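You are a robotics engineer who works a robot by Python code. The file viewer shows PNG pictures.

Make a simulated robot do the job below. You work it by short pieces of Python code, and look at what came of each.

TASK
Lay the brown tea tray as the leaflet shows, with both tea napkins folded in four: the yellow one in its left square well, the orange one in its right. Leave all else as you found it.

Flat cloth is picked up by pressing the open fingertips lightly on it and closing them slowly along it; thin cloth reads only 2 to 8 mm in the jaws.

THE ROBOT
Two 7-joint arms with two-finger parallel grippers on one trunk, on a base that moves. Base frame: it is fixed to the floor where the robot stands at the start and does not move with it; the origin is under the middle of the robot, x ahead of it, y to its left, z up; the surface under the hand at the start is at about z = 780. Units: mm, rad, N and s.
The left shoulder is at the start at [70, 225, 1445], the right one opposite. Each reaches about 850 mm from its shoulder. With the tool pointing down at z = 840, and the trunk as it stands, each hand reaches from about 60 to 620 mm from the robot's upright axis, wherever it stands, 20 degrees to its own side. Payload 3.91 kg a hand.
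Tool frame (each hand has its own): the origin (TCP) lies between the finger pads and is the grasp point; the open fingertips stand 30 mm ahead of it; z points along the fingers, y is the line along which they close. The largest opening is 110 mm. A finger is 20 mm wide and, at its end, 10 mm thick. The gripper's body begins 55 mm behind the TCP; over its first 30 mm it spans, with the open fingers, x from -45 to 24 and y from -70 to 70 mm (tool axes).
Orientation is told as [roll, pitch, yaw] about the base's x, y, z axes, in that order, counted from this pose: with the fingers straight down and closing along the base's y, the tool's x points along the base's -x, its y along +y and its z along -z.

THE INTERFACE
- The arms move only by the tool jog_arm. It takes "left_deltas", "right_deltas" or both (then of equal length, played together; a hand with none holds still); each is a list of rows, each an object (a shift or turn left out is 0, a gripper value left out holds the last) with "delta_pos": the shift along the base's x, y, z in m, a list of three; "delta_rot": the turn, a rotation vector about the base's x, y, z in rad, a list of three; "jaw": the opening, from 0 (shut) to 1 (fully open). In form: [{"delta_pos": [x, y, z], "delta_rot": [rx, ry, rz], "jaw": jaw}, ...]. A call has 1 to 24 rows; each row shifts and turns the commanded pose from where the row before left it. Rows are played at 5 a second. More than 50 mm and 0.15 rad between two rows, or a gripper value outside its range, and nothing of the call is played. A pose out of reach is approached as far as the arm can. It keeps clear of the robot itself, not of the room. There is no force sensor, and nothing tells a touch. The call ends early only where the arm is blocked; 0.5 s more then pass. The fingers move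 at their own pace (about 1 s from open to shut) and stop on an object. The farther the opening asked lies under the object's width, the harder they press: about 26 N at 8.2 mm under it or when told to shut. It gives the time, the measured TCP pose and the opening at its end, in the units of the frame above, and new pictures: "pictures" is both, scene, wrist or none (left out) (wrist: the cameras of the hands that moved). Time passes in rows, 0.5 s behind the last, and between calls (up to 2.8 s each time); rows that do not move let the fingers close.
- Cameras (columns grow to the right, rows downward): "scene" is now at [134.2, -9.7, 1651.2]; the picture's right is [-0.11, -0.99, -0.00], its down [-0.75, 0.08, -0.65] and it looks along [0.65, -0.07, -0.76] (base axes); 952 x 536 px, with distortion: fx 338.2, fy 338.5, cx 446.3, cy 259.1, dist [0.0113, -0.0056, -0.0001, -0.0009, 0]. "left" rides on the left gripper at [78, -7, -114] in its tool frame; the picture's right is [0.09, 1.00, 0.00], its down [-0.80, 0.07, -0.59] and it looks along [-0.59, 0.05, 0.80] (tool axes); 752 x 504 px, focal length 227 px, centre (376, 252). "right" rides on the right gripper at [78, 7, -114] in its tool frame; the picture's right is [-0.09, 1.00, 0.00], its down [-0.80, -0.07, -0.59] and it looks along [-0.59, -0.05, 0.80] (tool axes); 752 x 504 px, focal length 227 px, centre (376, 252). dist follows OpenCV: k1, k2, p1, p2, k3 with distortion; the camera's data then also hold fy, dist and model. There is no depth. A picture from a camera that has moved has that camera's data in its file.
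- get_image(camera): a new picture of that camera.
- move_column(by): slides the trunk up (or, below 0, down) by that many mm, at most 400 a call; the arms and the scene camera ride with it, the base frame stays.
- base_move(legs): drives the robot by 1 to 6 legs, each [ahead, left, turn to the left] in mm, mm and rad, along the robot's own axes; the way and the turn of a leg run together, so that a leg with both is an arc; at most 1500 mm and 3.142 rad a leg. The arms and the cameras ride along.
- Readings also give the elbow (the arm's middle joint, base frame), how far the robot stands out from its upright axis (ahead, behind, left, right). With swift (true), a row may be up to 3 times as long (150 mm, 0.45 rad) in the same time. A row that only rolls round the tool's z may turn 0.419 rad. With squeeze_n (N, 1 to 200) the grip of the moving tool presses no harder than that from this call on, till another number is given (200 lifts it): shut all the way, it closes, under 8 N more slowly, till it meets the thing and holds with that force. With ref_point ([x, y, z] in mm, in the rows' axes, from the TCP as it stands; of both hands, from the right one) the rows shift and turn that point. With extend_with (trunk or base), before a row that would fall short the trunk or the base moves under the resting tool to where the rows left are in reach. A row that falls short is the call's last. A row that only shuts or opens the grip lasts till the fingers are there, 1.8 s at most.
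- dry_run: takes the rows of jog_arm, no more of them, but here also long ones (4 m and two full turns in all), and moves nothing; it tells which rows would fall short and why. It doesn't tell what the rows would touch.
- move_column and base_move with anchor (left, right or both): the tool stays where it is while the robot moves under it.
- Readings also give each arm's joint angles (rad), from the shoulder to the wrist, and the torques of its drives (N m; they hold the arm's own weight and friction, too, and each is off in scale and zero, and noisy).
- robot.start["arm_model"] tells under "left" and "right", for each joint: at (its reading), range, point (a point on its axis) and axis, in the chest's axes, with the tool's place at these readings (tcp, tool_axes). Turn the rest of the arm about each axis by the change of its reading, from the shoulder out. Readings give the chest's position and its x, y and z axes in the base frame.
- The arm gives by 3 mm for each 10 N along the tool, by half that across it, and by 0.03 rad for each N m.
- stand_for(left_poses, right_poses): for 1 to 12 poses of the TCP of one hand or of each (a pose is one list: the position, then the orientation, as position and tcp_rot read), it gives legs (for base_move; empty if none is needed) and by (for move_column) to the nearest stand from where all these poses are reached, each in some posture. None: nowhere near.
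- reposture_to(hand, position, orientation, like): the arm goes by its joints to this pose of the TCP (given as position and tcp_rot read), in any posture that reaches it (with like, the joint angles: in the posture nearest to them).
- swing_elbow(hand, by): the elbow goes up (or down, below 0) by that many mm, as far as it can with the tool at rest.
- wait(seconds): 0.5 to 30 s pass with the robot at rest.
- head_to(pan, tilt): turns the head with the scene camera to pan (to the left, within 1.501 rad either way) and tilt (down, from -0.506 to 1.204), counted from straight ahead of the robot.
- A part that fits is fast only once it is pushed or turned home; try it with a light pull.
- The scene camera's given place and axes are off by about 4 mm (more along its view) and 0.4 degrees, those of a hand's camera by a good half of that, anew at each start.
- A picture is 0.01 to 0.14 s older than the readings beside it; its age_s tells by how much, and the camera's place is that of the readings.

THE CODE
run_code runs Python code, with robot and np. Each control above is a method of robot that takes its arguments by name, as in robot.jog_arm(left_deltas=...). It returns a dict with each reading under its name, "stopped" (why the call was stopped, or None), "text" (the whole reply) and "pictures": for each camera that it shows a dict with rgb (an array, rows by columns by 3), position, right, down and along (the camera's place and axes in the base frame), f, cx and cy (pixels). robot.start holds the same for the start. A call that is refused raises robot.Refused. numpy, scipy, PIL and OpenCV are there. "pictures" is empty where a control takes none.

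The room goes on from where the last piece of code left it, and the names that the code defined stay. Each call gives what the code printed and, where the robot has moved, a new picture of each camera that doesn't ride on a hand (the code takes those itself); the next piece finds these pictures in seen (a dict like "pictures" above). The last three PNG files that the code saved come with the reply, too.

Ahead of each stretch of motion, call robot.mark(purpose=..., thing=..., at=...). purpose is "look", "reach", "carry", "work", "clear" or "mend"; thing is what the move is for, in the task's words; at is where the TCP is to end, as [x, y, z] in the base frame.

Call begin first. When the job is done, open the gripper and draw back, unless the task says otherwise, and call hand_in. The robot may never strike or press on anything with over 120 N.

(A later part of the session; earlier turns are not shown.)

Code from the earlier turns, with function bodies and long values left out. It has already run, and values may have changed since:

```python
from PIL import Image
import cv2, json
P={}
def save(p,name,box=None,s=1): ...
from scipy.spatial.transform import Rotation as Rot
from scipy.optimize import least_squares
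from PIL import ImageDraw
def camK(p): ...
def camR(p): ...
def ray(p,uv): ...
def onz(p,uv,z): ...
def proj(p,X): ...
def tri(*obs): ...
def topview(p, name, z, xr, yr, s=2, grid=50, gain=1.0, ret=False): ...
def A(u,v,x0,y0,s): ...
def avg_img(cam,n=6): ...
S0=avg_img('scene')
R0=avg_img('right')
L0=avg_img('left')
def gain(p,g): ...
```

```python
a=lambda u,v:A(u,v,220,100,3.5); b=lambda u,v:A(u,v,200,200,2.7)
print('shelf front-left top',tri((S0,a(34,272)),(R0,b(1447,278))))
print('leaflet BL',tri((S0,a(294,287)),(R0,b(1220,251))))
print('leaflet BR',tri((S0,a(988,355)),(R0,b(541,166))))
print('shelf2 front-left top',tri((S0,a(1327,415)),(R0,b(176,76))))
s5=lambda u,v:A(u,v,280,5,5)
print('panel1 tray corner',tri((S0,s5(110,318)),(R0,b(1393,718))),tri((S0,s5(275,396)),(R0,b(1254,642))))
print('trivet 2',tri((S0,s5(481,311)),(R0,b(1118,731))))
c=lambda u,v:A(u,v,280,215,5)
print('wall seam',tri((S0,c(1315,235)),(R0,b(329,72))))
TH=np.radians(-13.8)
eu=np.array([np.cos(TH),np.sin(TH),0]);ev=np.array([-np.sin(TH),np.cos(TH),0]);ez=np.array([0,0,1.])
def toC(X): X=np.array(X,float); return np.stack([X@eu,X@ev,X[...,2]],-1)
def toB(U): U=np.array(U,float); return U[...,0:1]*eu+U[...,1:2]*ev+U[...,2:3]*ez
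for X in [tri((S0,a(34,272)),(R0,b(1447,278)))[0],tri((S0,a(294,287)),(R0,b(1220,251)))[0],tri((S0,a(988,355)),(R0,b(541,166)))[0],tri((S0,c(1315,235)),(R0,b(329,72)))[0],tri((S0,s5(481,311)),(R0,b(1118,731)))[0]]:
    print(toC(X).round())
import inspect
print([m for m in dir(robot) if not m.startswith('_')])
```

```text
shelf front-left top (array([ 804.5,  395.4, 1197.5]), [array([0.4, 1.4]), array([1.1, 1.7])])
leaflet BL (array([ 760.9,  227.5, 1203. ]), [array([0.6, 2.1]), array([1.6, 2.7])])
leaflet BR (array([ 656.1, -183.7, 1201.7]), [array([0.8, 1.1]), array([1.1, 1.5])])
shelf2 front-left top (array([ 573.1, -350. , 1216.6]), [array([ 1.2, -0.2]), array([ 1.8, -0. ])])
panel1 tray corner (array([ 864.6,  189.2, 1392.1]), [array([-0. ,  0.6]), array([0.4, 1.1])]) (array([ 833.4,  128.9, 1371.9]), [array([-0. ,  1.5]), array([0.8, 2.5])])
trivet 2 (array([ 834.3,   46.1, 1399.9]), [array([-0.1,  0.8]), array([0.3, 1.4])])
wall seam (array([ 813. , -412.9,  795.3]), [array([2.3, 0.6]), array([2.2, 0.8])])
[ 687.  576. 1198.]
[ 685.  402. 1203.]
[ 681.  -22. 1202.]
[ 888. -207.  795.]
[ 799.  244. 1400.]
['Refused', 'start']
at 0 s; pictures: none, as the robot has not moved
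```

```python
R_DOWN=np.diag([-1.,1.,-1.])
def rpy2R(r): return Rot.from_euler('xyz',r).as_matrix()@R_DOWN
def R2rpy(R): return Rot.from_matrix(R@R_DOWN.T).as_euler('xyz')
def Rz(a): return Rot.from_rotvec([0,0,a]).as_matrix()
def Ry(a): return Rot.from_rotvec([0,a,0]).as_matrix()
def Rx(a): return Rot.from_rotvec([a,0,0]).as_matrix()
RC=Rz(TH)
def ori(yaw=0,tilt=0,roll=0):
    "degrees; counter frame: roll about tool axis first, then tilt (fingers point away from the robot), then yaw"
    return RC@Rz(np.radians(yaw))@Ry(-np.radians(tilt))@Rz(np.radians(roll))@R_DOWN
def pose(U,R): return [float(x) for x in list(toB(U))+list(R2rpy(R))]
def sf(L=None,Rr=None):
    kw={}
    if L: kw['left_poses']=L
    if Rr: kw['right_poses']=Rr
    r=robot.stand_for(**kw); return r['text']
print(sf([pose([850,430,830],ori())]))
print(sf([pose([850,430,830],ori()),pose([850,550,830],ori()),pose([380,490,830],ori())],[pose([850,260,880],ori()),pose([850,0,830],ori()),pose([380,160,830],ori())]))
for u in [700,800,900,1000,1100]:
    print(u,sf([pose([u,455,850],ori())],[pose([u,5,850],ori())]))
```

```text
legs: [[300.0, 0.0, 0.0], [0.0, 0.0, -0.262]]
by: -300.0
legs: [[375.0, 225.0, 0.0], [0.0, 0.0, -0.262]]
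by: -100.0
700 legs: [[300.0, 0.0, 0.0]]
by: -100.0
800 legs: [[300.0, 0.0, 0.0]]
by: -300.0
900 legs: [[375.0, 225.0, 0.0], [0.0, 0.0, -0.262]]
by: -400.0
1000 legs: None
by: None
1100 legs: None
by: None
at 0 s; pictures: scene
```

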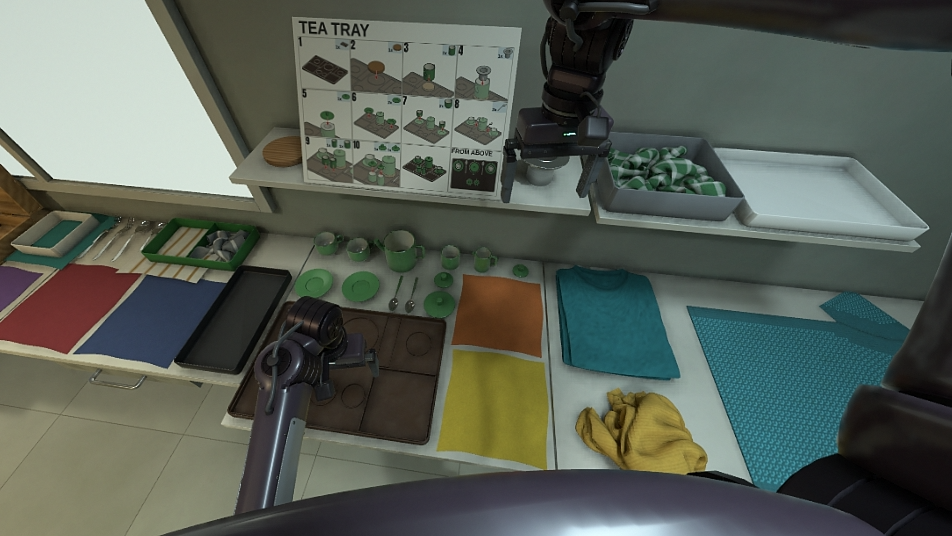

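```python
CORR={'scene':np.zeros(6),'left':np.zeros(6),'right':np.zeros(6)}
def cor(p,c=None):
    "apply mount correction (shift mm, turn mrad; camera axes)"
    raw=p.get('raw',p)
    if c is None: c=CORR[p['cam']]
    R=camR(raw); q=dict(p); q['raw']=raw
    q['position']=np.array(raw['position'])+R.T@c[:3]
    R2=Rot.from_rotvec(-np.array(c[3:])/1000).as_matrix()@R
    q['right'],q['down'],q['along']=R2
    return q
S0['cam']='scene';L0['cam']='left';R0['cam']='right'
def tv(p,u,v,z=780): return proj(p,[900-v/1.7,550-u/1.7,z])   # pixel of the earlier top views
OBS=[ # (zprior or None, [(pic,uv)])
 (781,[(S0,tv(S0,1056,571)),(R0,tv(R0,1069,593)),(L0,tv(L0,1060,600))]),
 (781,[(S0,tv(S0,1057,596)),(R0,tv(R0,1072,615)),(L0,tv(L0,1066,622))]),
 (781,[(S0,tv(S0,1171,157)),(R0,tv(R0,1185,181))]),
 (781,[(S0,tv(S0,946,1008)),(L0,tv(L0,948,1028))]),
 (781,[(S0,A(1326,390,210,260,4)),(R0,A(134,446,300,0,4)),(L0,A(76,264,0,0,1.5))]),
 (781,[(S0,A(1319,97,210,260,4)),(R0,A(109,806,300,0,4))]),
 (781,[(S0,A(1337,410,210,260,4)),(R0,A(124,421,300,0,4))]),
 (None,[(S0,tv(S0,608,759)),(R0,tv(R0,623,777)),(L0,tv(L0,621,782))]),
 (None,[(R0,tv(R0,493,744)),(L0,tv(L0,491,749))]),
 (None,[(S0,tv(S0,902,549)),(R0,tv(R0,915,571))]),
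 (None,[(S0,tv(S0,610,176)),(R0,tv(R0,620,204))]),
 (None,[(S0,tv(S0,356,129)),(R0,tv(R0,368,157))]),
 (None,[(S0,tv(S0,1020,340)),(R0,tv(R0,1034,362))]),
 (None,[(S0,a(294,287)),(R0,b(1220,251))]),
 (None,[(S0,a(988,355)),(R0,b(541,166))]),
 (None,[(S0,s5(481,311)),(R0,b(1118,731))]),
 (None,[(S0,s5(110,318)),(R0,b(1393,718))]),
]
def bundle(OBS,zs=3.0,verbose=True):
    X0=np.array([tri(*[(cor(p),uv) for p,uv in o])[0] for z,o in OBS])
    sig={'scene':[3,3,5,5,5,5],'left':[1.8,1.8,3,3,3,3],'right':[1.8,1.8,3,3,3,3]}
    names=['scene','left','right']
    def f(x):
        C={n:x[6*i:6*i+6] for i,n in enumerate(names)}; X=x[18:].reshape(-1,3); r=[]
        for n in names: r+=list(C[n]/sig[n])
        cache={}
        for (z,o),Xi in zip(OBS,X):
            if z is not None:
                if np.ndim(z): r+=list((Xi-z)/1.0)
                else: r.append((Xi[2]-z)/zs)
            for p,uv in o:
                if id(p) not in cache: cache[id(p)]=cor(p,C[p['cam']])
                r+=list((proj(cache[id(p)],Xi)-uv)/0.5)
        return np.array(r)
    s=least_squares(f,np.r_[np.concatenate([CORR[n] for n in names]),X0.ravel()],loss='soft_l1')
    for i,n in enumerate(names): CORR[n]=s.x[6*i:6*i+6]
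    if verbose: print({n:CORR[n].round(1) for n in names},'rms',np.sqrt(np.mean(s.fun**2)))
    return s.x[18:].reshape(-1,3)
X=bundle(OBS); print(toC(X).round(1))
def topC(p,name,z,ur,vr,s=2,grid=50,gain=1.0,ret=False,draw=None):
    p=cor(p)
    us=ur[1]-(np.arange(int((ur[1]-ur[0])*s))+.5)/s; vs=vr[1]-(np.arange(int((vr[1]-vr[0])*s))+.5)/s
    V,U=np.meshgrid(vs,us)
    uv=proj(p,toB(np.stack([U,V,np.full_like(U,z)],-1))).astype(np.float32)
    im=cv2.remap(p['rgb'],uv[...,0],uv[...,1],cv2.INTER_CUBIC)
    im=np.clip(im.astype(float)*gain,0,255).astype(np.uint8)
    if ret: return im
    I=Image.fromarray(im);D=ImageDraw.Draw(I,'RGBA')
    if grid:
        for x in range(int(np.ceil(ur[0]/grid))*grid,int(ur[1])+1,grid):
            r=(ur[1]-x)*s;D.line([(0,r),(I.width,r)],fill=(255,255,255,45));D.text((2,r),str(x),fill=(255,255,0))
        for y in range(int(np.ceil(vr[0]/grid))*grid,int(vr[1])+1,grid):
            c=(vr[1]-y)*s;D.line([(c,0),(c,I.height)],fill=(255,255,255,45));D.text((c+2,2),str(y),fill=(0,255,255))
    for d in (draw or []):
        u,v,r=d; D.ellipse([(vr[1]-v-r)*s,(ur[1]-u-r)*s,(vr[1]-v+r)*s,(ur[1]-u+r)*s],outline=(255,0,0,200))
    if name: I.save(name)
    return I
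topC(S0,'a.png',785,(250,1000),(-250,650),1.6,gain=1.4)
topC(R0,'b.png',785,(250,1000),(-250,650),1.6,gain=1.4)
topC(S0,'c.png',1210,(650,950),(-250,650),1.6,gain=1.4)
```

```text
{'scene': array([ 0.6,  0.2, -4.4, -8.8,  6.8, -2.4]), 'left': array([-0.5,  2.7, -2. , -1. , -0.6, -0.8]), 'right': array([ 0.6, -1.1,  0.9,  0.1,  1.7,  0.5])} rms 0.5209292106532033
[[ 553.6   56.6  779.9]
 [ 540.5   51.3  781.4]
 [ 804.2   48.   781.3]
 [ 290.3   59.9  778.3]
 [ 548.4 -189.4  781.6]
 [ 797.2 -198.4  780.6]
 [ 535.5 -196.4  780.8]
 [ 385.5  284.8  780.4]
 [ 386.2  364.1  780. ]
 [ 544.   146.5  783.5]
 [ 708.4  360.   791.4]
 [ 700.4  509.3  789.9]
 [ 679.6  108.5  782. ]
 [ 679.7  396.8 1202.1]
 [ 672.5  -25.  1206.6]
 [ 790.7  237.2 1399.2]
 [ 787.1  382.1 1391.5]]
at 0 s; pictures: a.png, b.png, c.png
```

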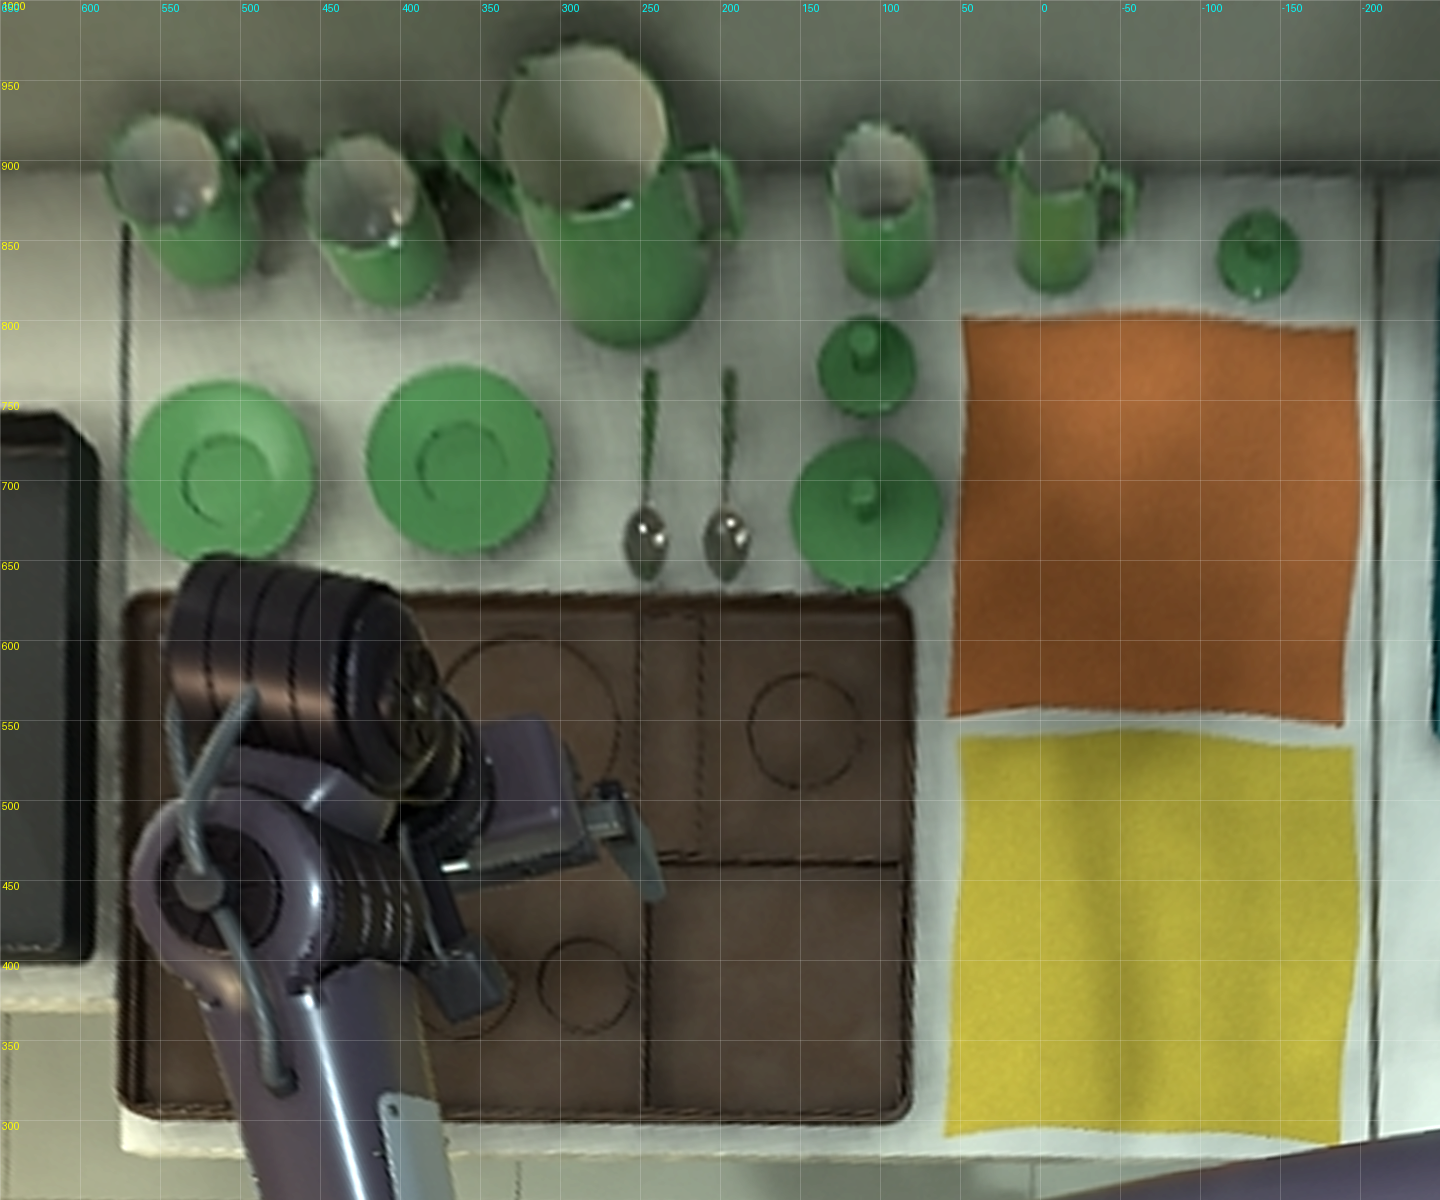

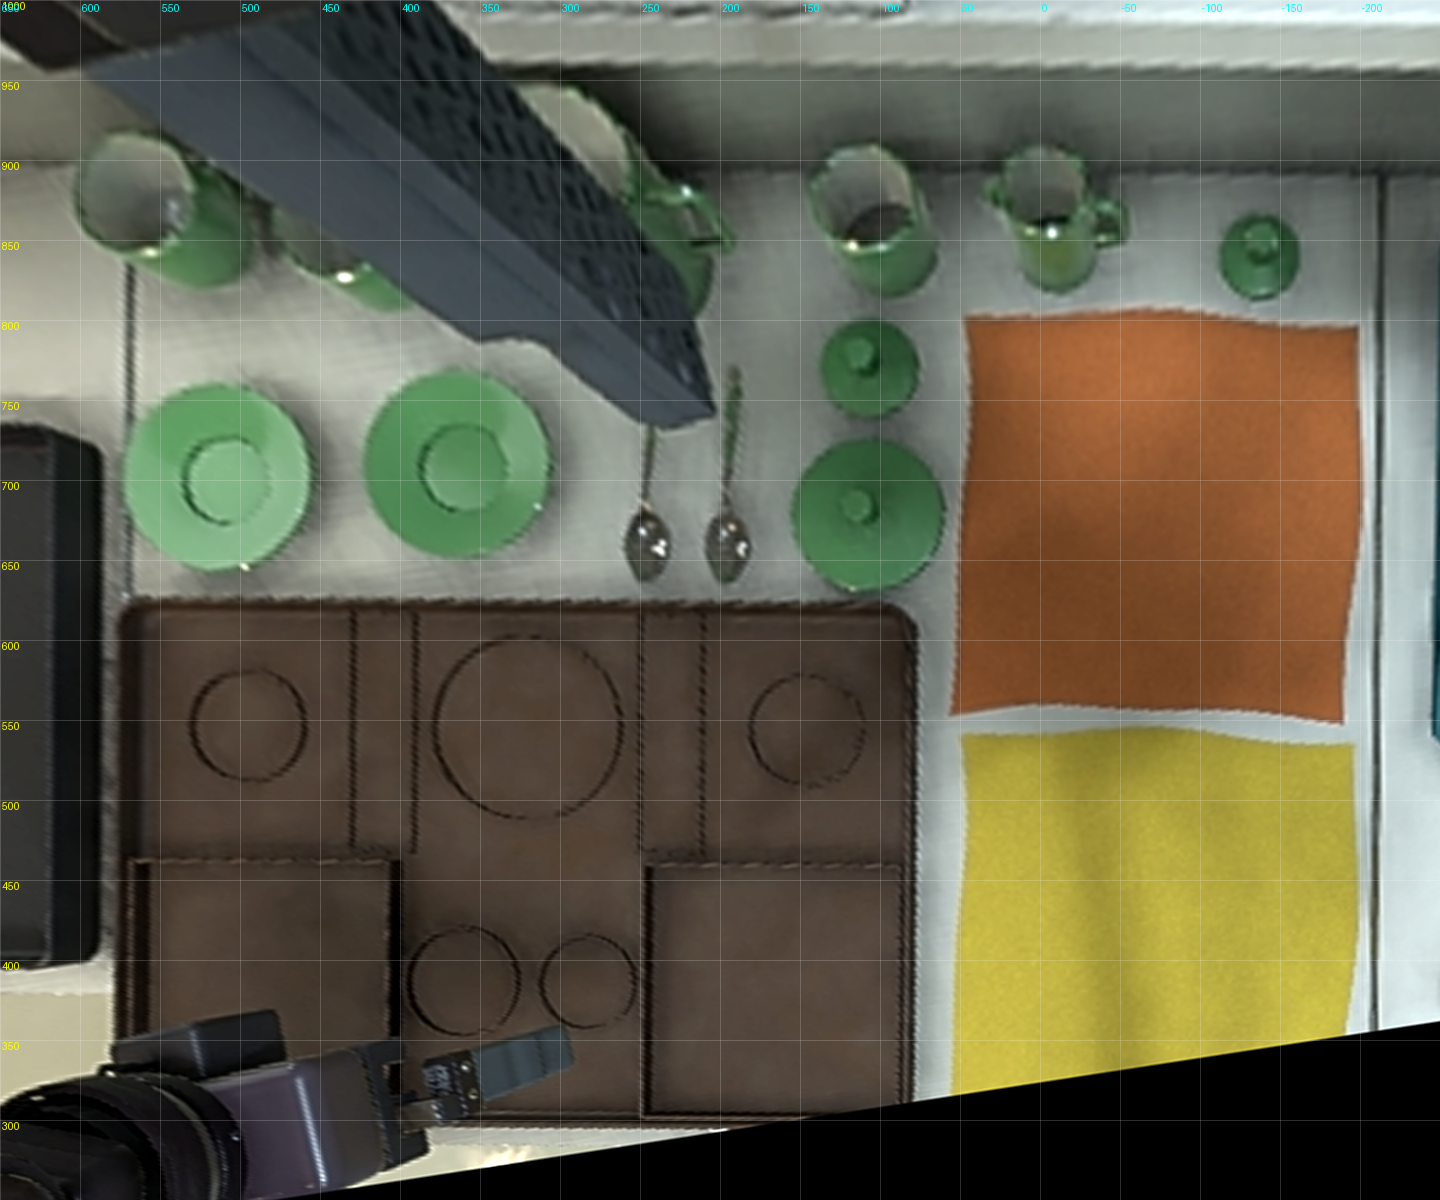

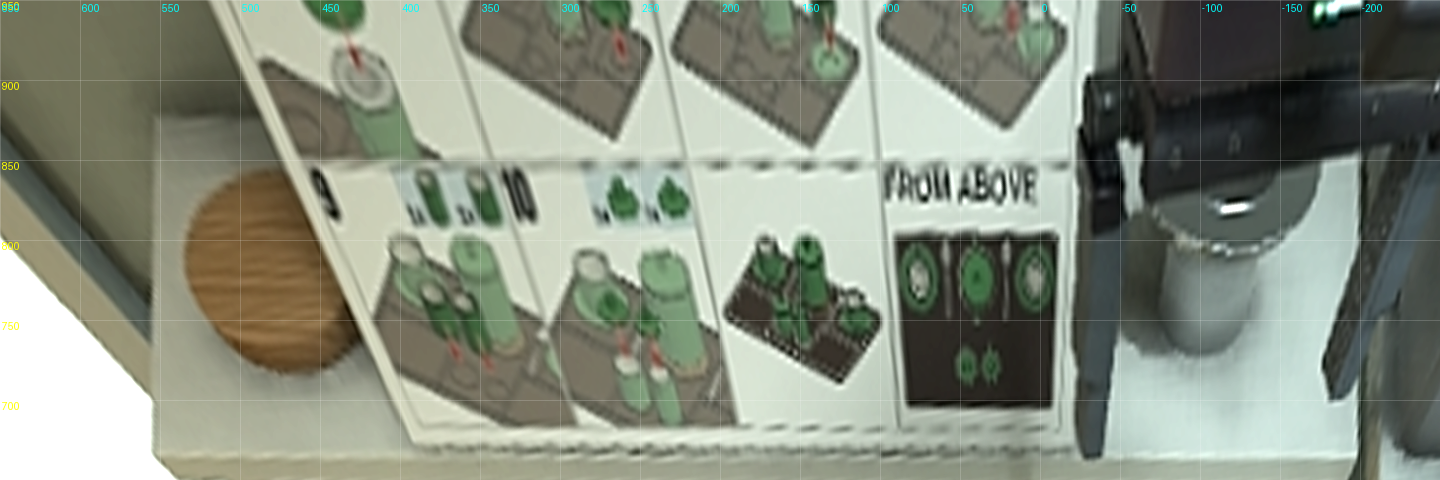

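```python
AM=robot.start['arm_model']
def rod(a,t):
    K=np.array([[0,-a[2],a[1]],[a[2],0,-a[0]],[-a[1],a[0],0]]); return np.eye(3)+np.sin(t)*K+(1-np.cos(t))*K@K
MOD={}
for h in AM:
    m=AM[h]; ax=np.array(m['axis']); ax/=np.linalg.norm(ax,axis=1)[:,None]
    MOD[h]=dict(at=np.array(m['at']),rng=np.array(m['range']),pt=np.array(m['point']),ax=ax,tcp=np.array(m['tcp']),R=np.array(m['tool_axes']).T)
def fk(h,q,full=False):
    m=MOD[h];R=np.eye(3);t=np.zeros(3);pts=[];axs=[]
    for i in range(7):
        pts.append(R@m['pt'][i]+t);axs.append(R@m['ax'][i])
        Ri=rod(m['ax'][i],q[i]-m['at'][i]); t=t+R@(m['pt'][i]-Ri@m['pt'][i]); R=R@Ri
    p=R@m['tcp']+t; Rt=R@m['R']
    return (p,Rt,np.array(pts),np.array(axs)) if full else (p,Rt)
def ik(h,p,R,q0,it=80,margin=0.05,qpref=None):
    m=MOD[h];q=np.array(q0,float);lo=m['rng'][:,0]+margin;hi=m['rng'][:,1]-margin
    for k in range(it):
        pp,RR,pts,axs=fk(h,q,True)
        e=np.r_[(p-pp)/300,Rot.from_matrix(R@RR.T).as_rotvec()]
        if np.linalg.norm(e)<1e-3: break
        J=np.r_[np.cross(axs,pp-pts).T/300,axs.T]
        n=np.linalg.norm(e); 
        if n>.4: e=e*.4/n
        for rep in range(3):
            dq=J.T@np.linalg.solve(J@J.T+2e-3*np.eye(6),e)
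            bad=((q+dq>hi)&(dq>0)&(q>hi-1e-6))|((q+dq<lo)&(dq<0)&(q<lo+1e-6))
            if not bad.any(): break
            J=J.copy();J[:,bad]=0
        q=np.clip(q+dq,lo,hi)
    pp,RR=fk(h,q)
    return q,np.linalg.norm(p-pp)+300*np.linalg.norm(Rot.from_matrix(R@RR.T).as_rotvec())
QL0=np.array([-0.1,0.2,-0.05,1.85,0,-1.7,0.]);QR0=QL0.copy()
for h in ['left','right']:
    print(h,fk(h,np.zeros(7),True)[2].round(),fk(h,np.zeros(7))[0].round(),fk(h,np.zeros(7))[1].round(2),fk(h,np.zeros(7),True)[3].round(2))
```

```text
left [[  65.  156.    0.]
 [  65.  226.    0.]
 [  65.  226.  -90.]
 [  86.  226. -300.]
 [  67.  225. -585.]
 [  67.  225. -660.]
 [  67.  225. -715.]] [  68.  225. -850.] [[-1.  0.  0.]
 [ 0.  1. -0.]
 [-0. -0. -1.]] [[ 0. -1.  0.]
 [ 1. -0.  0.]
 [-0.  0.  1.]
 [-0. -1.  0.]
 [ 1. -0.  0.]
 [-0. -1.  0.]
 [-0.  0.  1.]]
right [[  65. -154.    0.]
 [  65. -224.    1.]
 [  65. -224.  -90.]
 [  86. -224. -299.]
 [  67. -224. -585.]
 [  67. -224. -660.]
 [  68. -224. -715.]] [  68. -225. -850.] [[-1. -0.  0.]
 [-0.  1. -0.]
 [-0. -0. -1.]] [[ 0. -1.  0.]
 [-1. -0. -0.]
 [ 0. -0. -1.]
 [-0. -1.  0.]
 [-1.  0. -0.]
 [-0. -1.  0.]
 [ 0. -0. -1.]]
at 0 s; pictures: none, as the robot has not moved
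```

```python
for U in [[300,1200,900],[200,-1000,900],[-800,300,900],[950,455,850],[1000,455,850],[1000,200,1000],[1050,200,1000],[1100,200,1000]]:
    print(U,sf([pose(U,ori())]).replace('\n',' '))
def chestC(su,sv,zc): return toB([su+5,sv,zc])
rng=np.random.default_rng(0)
def reach(h,U,R,su,sv,zc,n=6):
    p=RC.T@(toB(U)-chestC(su,sv,zc)); Rr=RC.T@R
    best=(None,1e9)
    for k in range(n):
        q0=QL0 if k==0 else rng.uniform(MOD[h]['rng'][:,0],MOD[h]['rng'][:,1])*.7
        q,e=ik(h,p,Rr,q0)
        if e<best[1]: best=(q,e)
        if e<1: break
    return best
for su,sv,zc in [(150,200,1244),(180,200,1294),(120,200,1194)]:
    print(su,sv,zc)
    for h,U,R in [('left',[780,480,1235],ori(0,10)),('left',[848,517,830],ori(0,25)),('left',[848,395,830],ori(0,25)),('left',[835,250,880],ori(0,20)),('right',[835,250,880],ori(0,20)),('right',[760,-100,1280],ori(0,10)),('right',[840,-135,825],ori(0,15)),('right',[740,245,810],ori(0,0,90)),('left',[385,360,840],ori()),('right',[385,360,840],ori())]:
        q,e=reach(h,U,R,su,sv,zc); print('  ',h,U,q.round(2),round(e,1))
```

```text
[300, 1200, 900] legs: [[225.0, 450.0, 0.0]] by: -200.0
[200, -1000, 900] legs: [[-75.0, -900.0, 0.0]] by: 0.0
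[-800, 300, 900] legs: [[-375.0, 75.0, 0.0]] by: -100.0
[950, 455, 850] legs: [[300.0, 225.0, 0.0], [0.0, 0.0, -1.047]] by: -300.0
[1000, 455, 850] legs: [[300.0, 225.0, 0.0], [0.0, 0.0, -1.047]] by: -400.0
[1000, 200, 1000] legs: [[225.0, -75.0, 0.0], [0.0, 0.0, -1.047]] by: -200.0
[1050, 200, 1000] legs: [[1200.0, -525.0, 0.0]] by: 0.0
[1100, 200, 1000] legs: [[1200.0, -525.0, 0.0]] by: 0.0
150 200 1244
   left [780, 480, 1235] [ 2.31 -0.13  2.35  0.91  1.41  0.86 -2.19] 0.0
   left [848, 517, 830] [ 0.64  0.06  0.21  0.95 -0.05 -1.16 -0.17] 0.0
   left [848, 395, 830] [ 0.61 -0.02 -0.07  1.    0.02 -1.17  0.05] 0.3
   left [835, 250, 880] [ 0.73 -0.16 -0.33  0.94  0.09 -1.36  0.28] 0.1
   right [835, 250, 880] [ 0.9  -0.34 -0.43  0.6   0.11 -1.24  0.43] 0.2
   right [760, -100, 1280] [-0.66  2.52  0.87  1.27 -1.42  0.6   2.09] 71.5
   right [840, -135, 825] [ 0.76  0.11  0.19  0.77 -0.03 -1.28 -0.19] 0.0
   right [740, 245, 810] [ 0.79 -0.3  -0.34  0.64 -0.41 -1.46 -0.72] 0.1
   left [385, 360, 840] [-0.68  0.27 -0.31  2.41  0.04 -1.7   0.36] 0.1
   right [385, 360, 840] [ 0.08 -0.13 -1.2   1.69  0.12 -1.85  1.09] 0.0
180 200 1294
   left [780, 480, 1235] [ 2.27 -0.35  2.15  1.24  1.38  0.59 -2.38] 0.0
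   left [848, 517, 830] [ 0.52  0.05  0.23  0.98 -0.06 -1.08 -0.17] 0.2
   left [848, 395, 830] [ 0.49 -0.01 -0.08  1.03  0.02 -1.09  0.06] 0.2
   left [835, 250, 880] [ 0.6  -0.13 -0.38  1.01  0.1  -1.29  0.31] 0.0
   right [835, 250, 880] [ 0.76 -0.3  -0.5   0.7   0.12 -1.2   0.46] 0.1
   right [760, -100, 1280] [ 2.46  0.52 -2.38  1.25 -1.42  0.7   2.1 ] 0.0
   right [840, -135, 825] [ 0.63  0.1   0.21  0.82 -0.04 -1.21 -0.2 ] 0.3
   right [740, 245, 810] [ 0.69 -0.26 -0.42  0.67 -0.42 -1.38 -0.67] 0.1
   left [385, 360, 840] [-0.77  0.35 -0.35  2.32  0.08 -1.5   0.4 ] 0.0
   right [385, 360, 840] [ 0.04 -0.09 -1.27  1.62  0.13 -1.72  1.14] 0.0
120 200 1194
   left [780, 480, 1235] [ 1.87  0.17  0.3   0.08 -1.01 -1.96  0.84] 27.9
   left [848, 517, 830] [ 0.77  0.08  0.18  0.87 -0.03 -1.22 -0.17] 0.0
   left [848, 395, 830] [ 0.74 -0.03 -0.06  0.92  0.03 -1.23  0.04] 0.0
   left [835, 250, 880] [ 0.88 -0.19 -0.28  0.82  0.08 -1.39  0.26] 0.0
   right [835, 250, 880] [ 1.13 -0.35 -0.38  0.38 -0.1  -1.22  0.61] 0.2
   right [760, -100, 1280] [ 1.96  0.19  0.22  0.08 -0.72 -1.96  0.54] 41.7
   right [840, -135, 825] [ 0.91  0.13  0.16  0.65 -0.02 -1.31 -0.18] 0.1
   right [740, 245, 810] [ 0.93 -0.33 -0.26  0.54 -0.38 -1.51 -0.78] 0.3
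   left [385, 360, 840] [-0.52  0.19 -0.29  2.46  0.04 -1.91  0.31] 0.0
   right [385, 360, 840] [ 0.11 -0.21 -1.09  1.73  0.   -1.96  1.1 ] 5.0
at 0 s; pictures: scene
```

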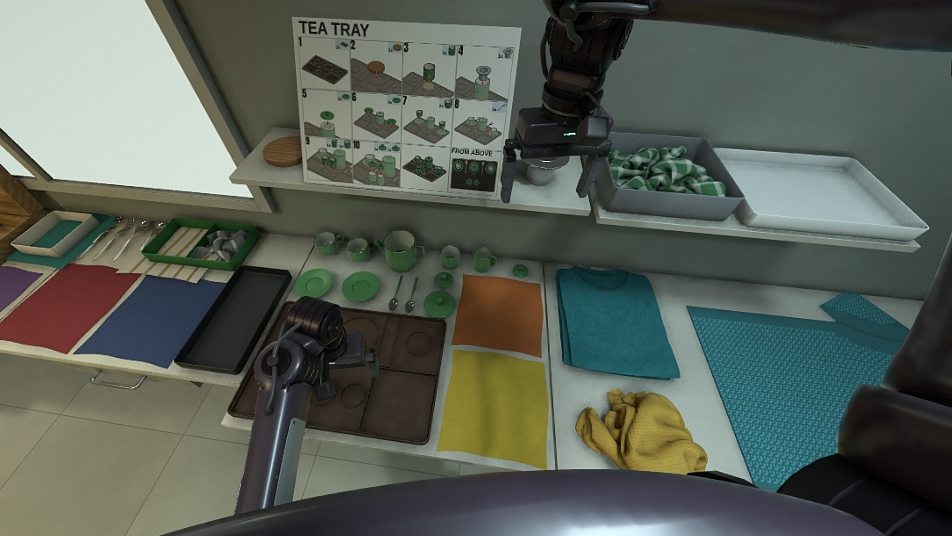

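```python
ST={}
def upd(r):
    if 'left_position' in r:
        ST.update({k:v for k,v in r.items() if k not in('pictures',)})
    for c,p in r.get('pictures',{}).items():
        p['cam']=c; p['st']=dict(ST)
    return r
upd(dict(robot.start,pictures={}))
def show():
    for h in ['left','right']:
        R=RC.T@rpy2R(ST[h+'_tcp_rot'])
        print(h,'C',toC(ST[h+'_position']).round(1),'z',R[:,2].round(3),'y',R[:,1].round(3),'gap',ST[h+'_finger_gap'],'q',np.round(ST[h+'_joint angles'],2),'elb',toC(ST[h+'_elbow']).round())
    x,y,t=ST['robot x, y, heading']; print('base',toC([x,y,0]).round(1),round(np.degrees(t-TH),1),'chest z',ST['chest position'][2],'t',ST['time'],'stopped',ST['stopped'])
def leg_to(su,sv,hd=TH):
    x,y,t=ST['robot x, y, heading']; d=Rz(-t)@(toB([su,sv,0])-[x,y,0]); th=hd-t
    if abs(th)<1e-4: return [float(d[0]),float(d[1]),0.]
    M=np.array([[np.sin(th),-(1-np.cos(th))],[1-np.cos(th),np.sin(th)]])/th
    al=np.linalg.solve(M,d[:2]); return [float(al[0]),float(al[1]),float(th)]
def mark(purpose,thing,U): robot.mark(purpose=purpose,thing=thing,at=[float(x) for x in toB(U)])
leg=leg_to(180,200); print(leg)
mark('reach','trivet for the tea tray',[593,362,999])
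r=upd(robot.base_move(legs=[leg],anchor='right')); print(r['text']); show()
def pic(cam,n=4):
    p=avg_img(cam,n); p['cam']=cam; p['st']=dict(ST); return p
S1=pic('scene');L1=pic('left');R1=pic('right')
save(gain(L1,1.3),'b.png',None,1.5)
```

```text
[203.90272825682874, 176.35384310207112, -0.23785543677521748]
time: 6.2
left_position: [659.5, 205.4, 998.8]
left_tcp_rot: [0.002, 0.003, -0.244]
left_finger_gap: 109.9
left_joint angles: [-0.105, -0.066, -0.052, 1.85, -0.387, -1.761, 0.426]
left_joint torques: [8.35, -1.61, -0.3, 7.85, -0.12, 0.18, -0.05]
left_elbow: [328.2, 330.2, 1145.7]
right_position: [514.0, -211.6, 1345.6]
right_tcp_rot: [0.005, 0.001, -0.005]
right_finger_gap: 109.8
right_joint angles: [2.801, 0.983, -2.407, 2.187, -1.473, 0.63, 2.293]
right_joint torques: [9.08, -7.09, 6.44, -4.16, -0.02, -0.02, -0.19]
right_elbow: [243.9, -341.6, 1607.6]
trunk travel left (down, up): [-941.0, -1.0]
robot x, y, heading: [217.3, 147.8, -0.242]
stands out: [462.0, 265.0, 282.0, 547.0]
chest position: [224.1, 146.1, 1445.8]
chest axes: [[0.9702, -0.2423, -0.0025], [0.2423, 0.9702, 0.001], [0.0022, -0.0016, 1.0]]
head pan, tilt: [-0.11, 0.859]
left C [591.5 356.8 998.8] z [-0.003  0.002 -1.   ] y [0.003 1.    0.002] gap 109.9 q [-0.1  -0.07 -0.05  1.85 -0.39 -1.76  0.43] elb [ 240.  399. 1146.]
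right C [ 549.6  -82.9 1345.6] z [-0.002  0.005 -1.   ] y [-0.234  0.972  0.005] gap 109.8 q [ 2.8   0.98 -2.41  2.19 -1.47  0.63  2.29] elb [ 318. -274. 1608.]
base [175.8 195.4   0. ] -0.1 chest z 1445.8 t 6.2 stopped None
at 6 s; pictures: scene, b.png
```

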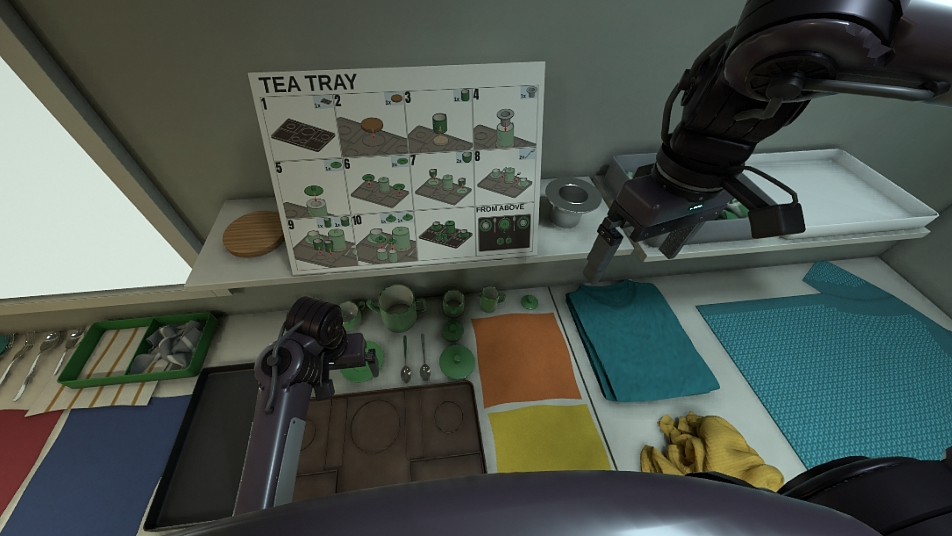

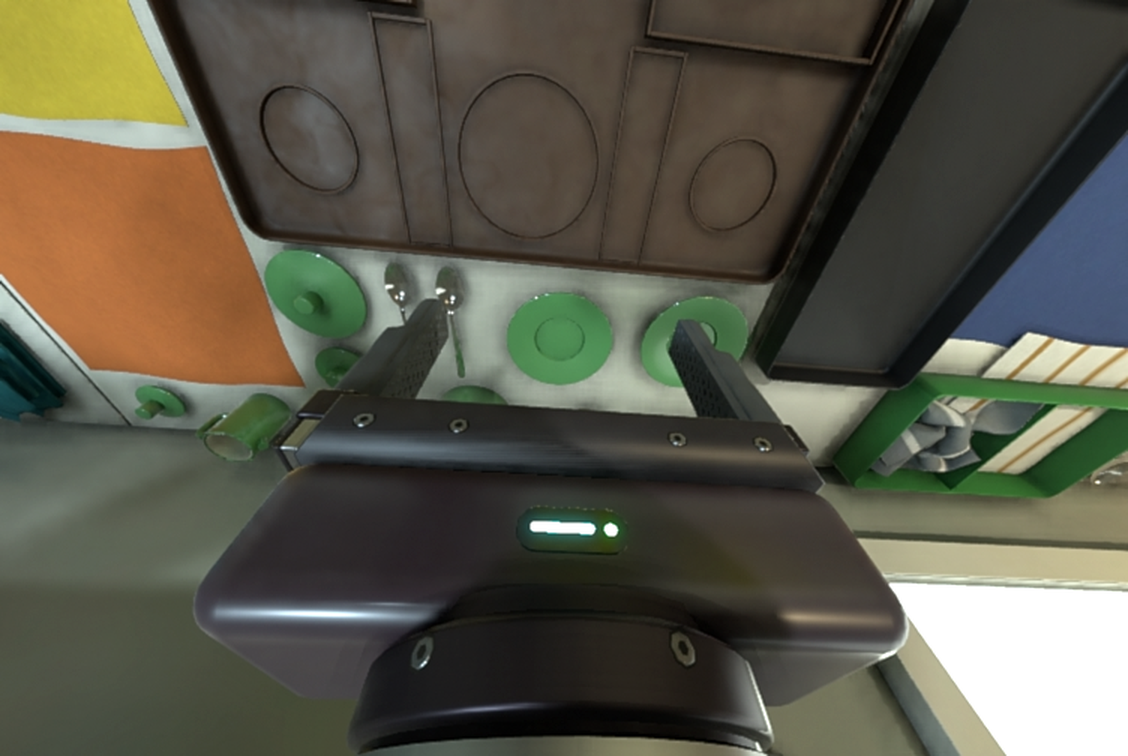

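```python
save(gain(S1,1.3),'a.png',(245,55,555,285),5)
save(gain(S1,1.3),'b.png',(175,185,315,305),10)
save(gain(R1,1.3),'c.png',None,2)
```

```text
at 6 s; pictures: a.png, b.png, c.png
```

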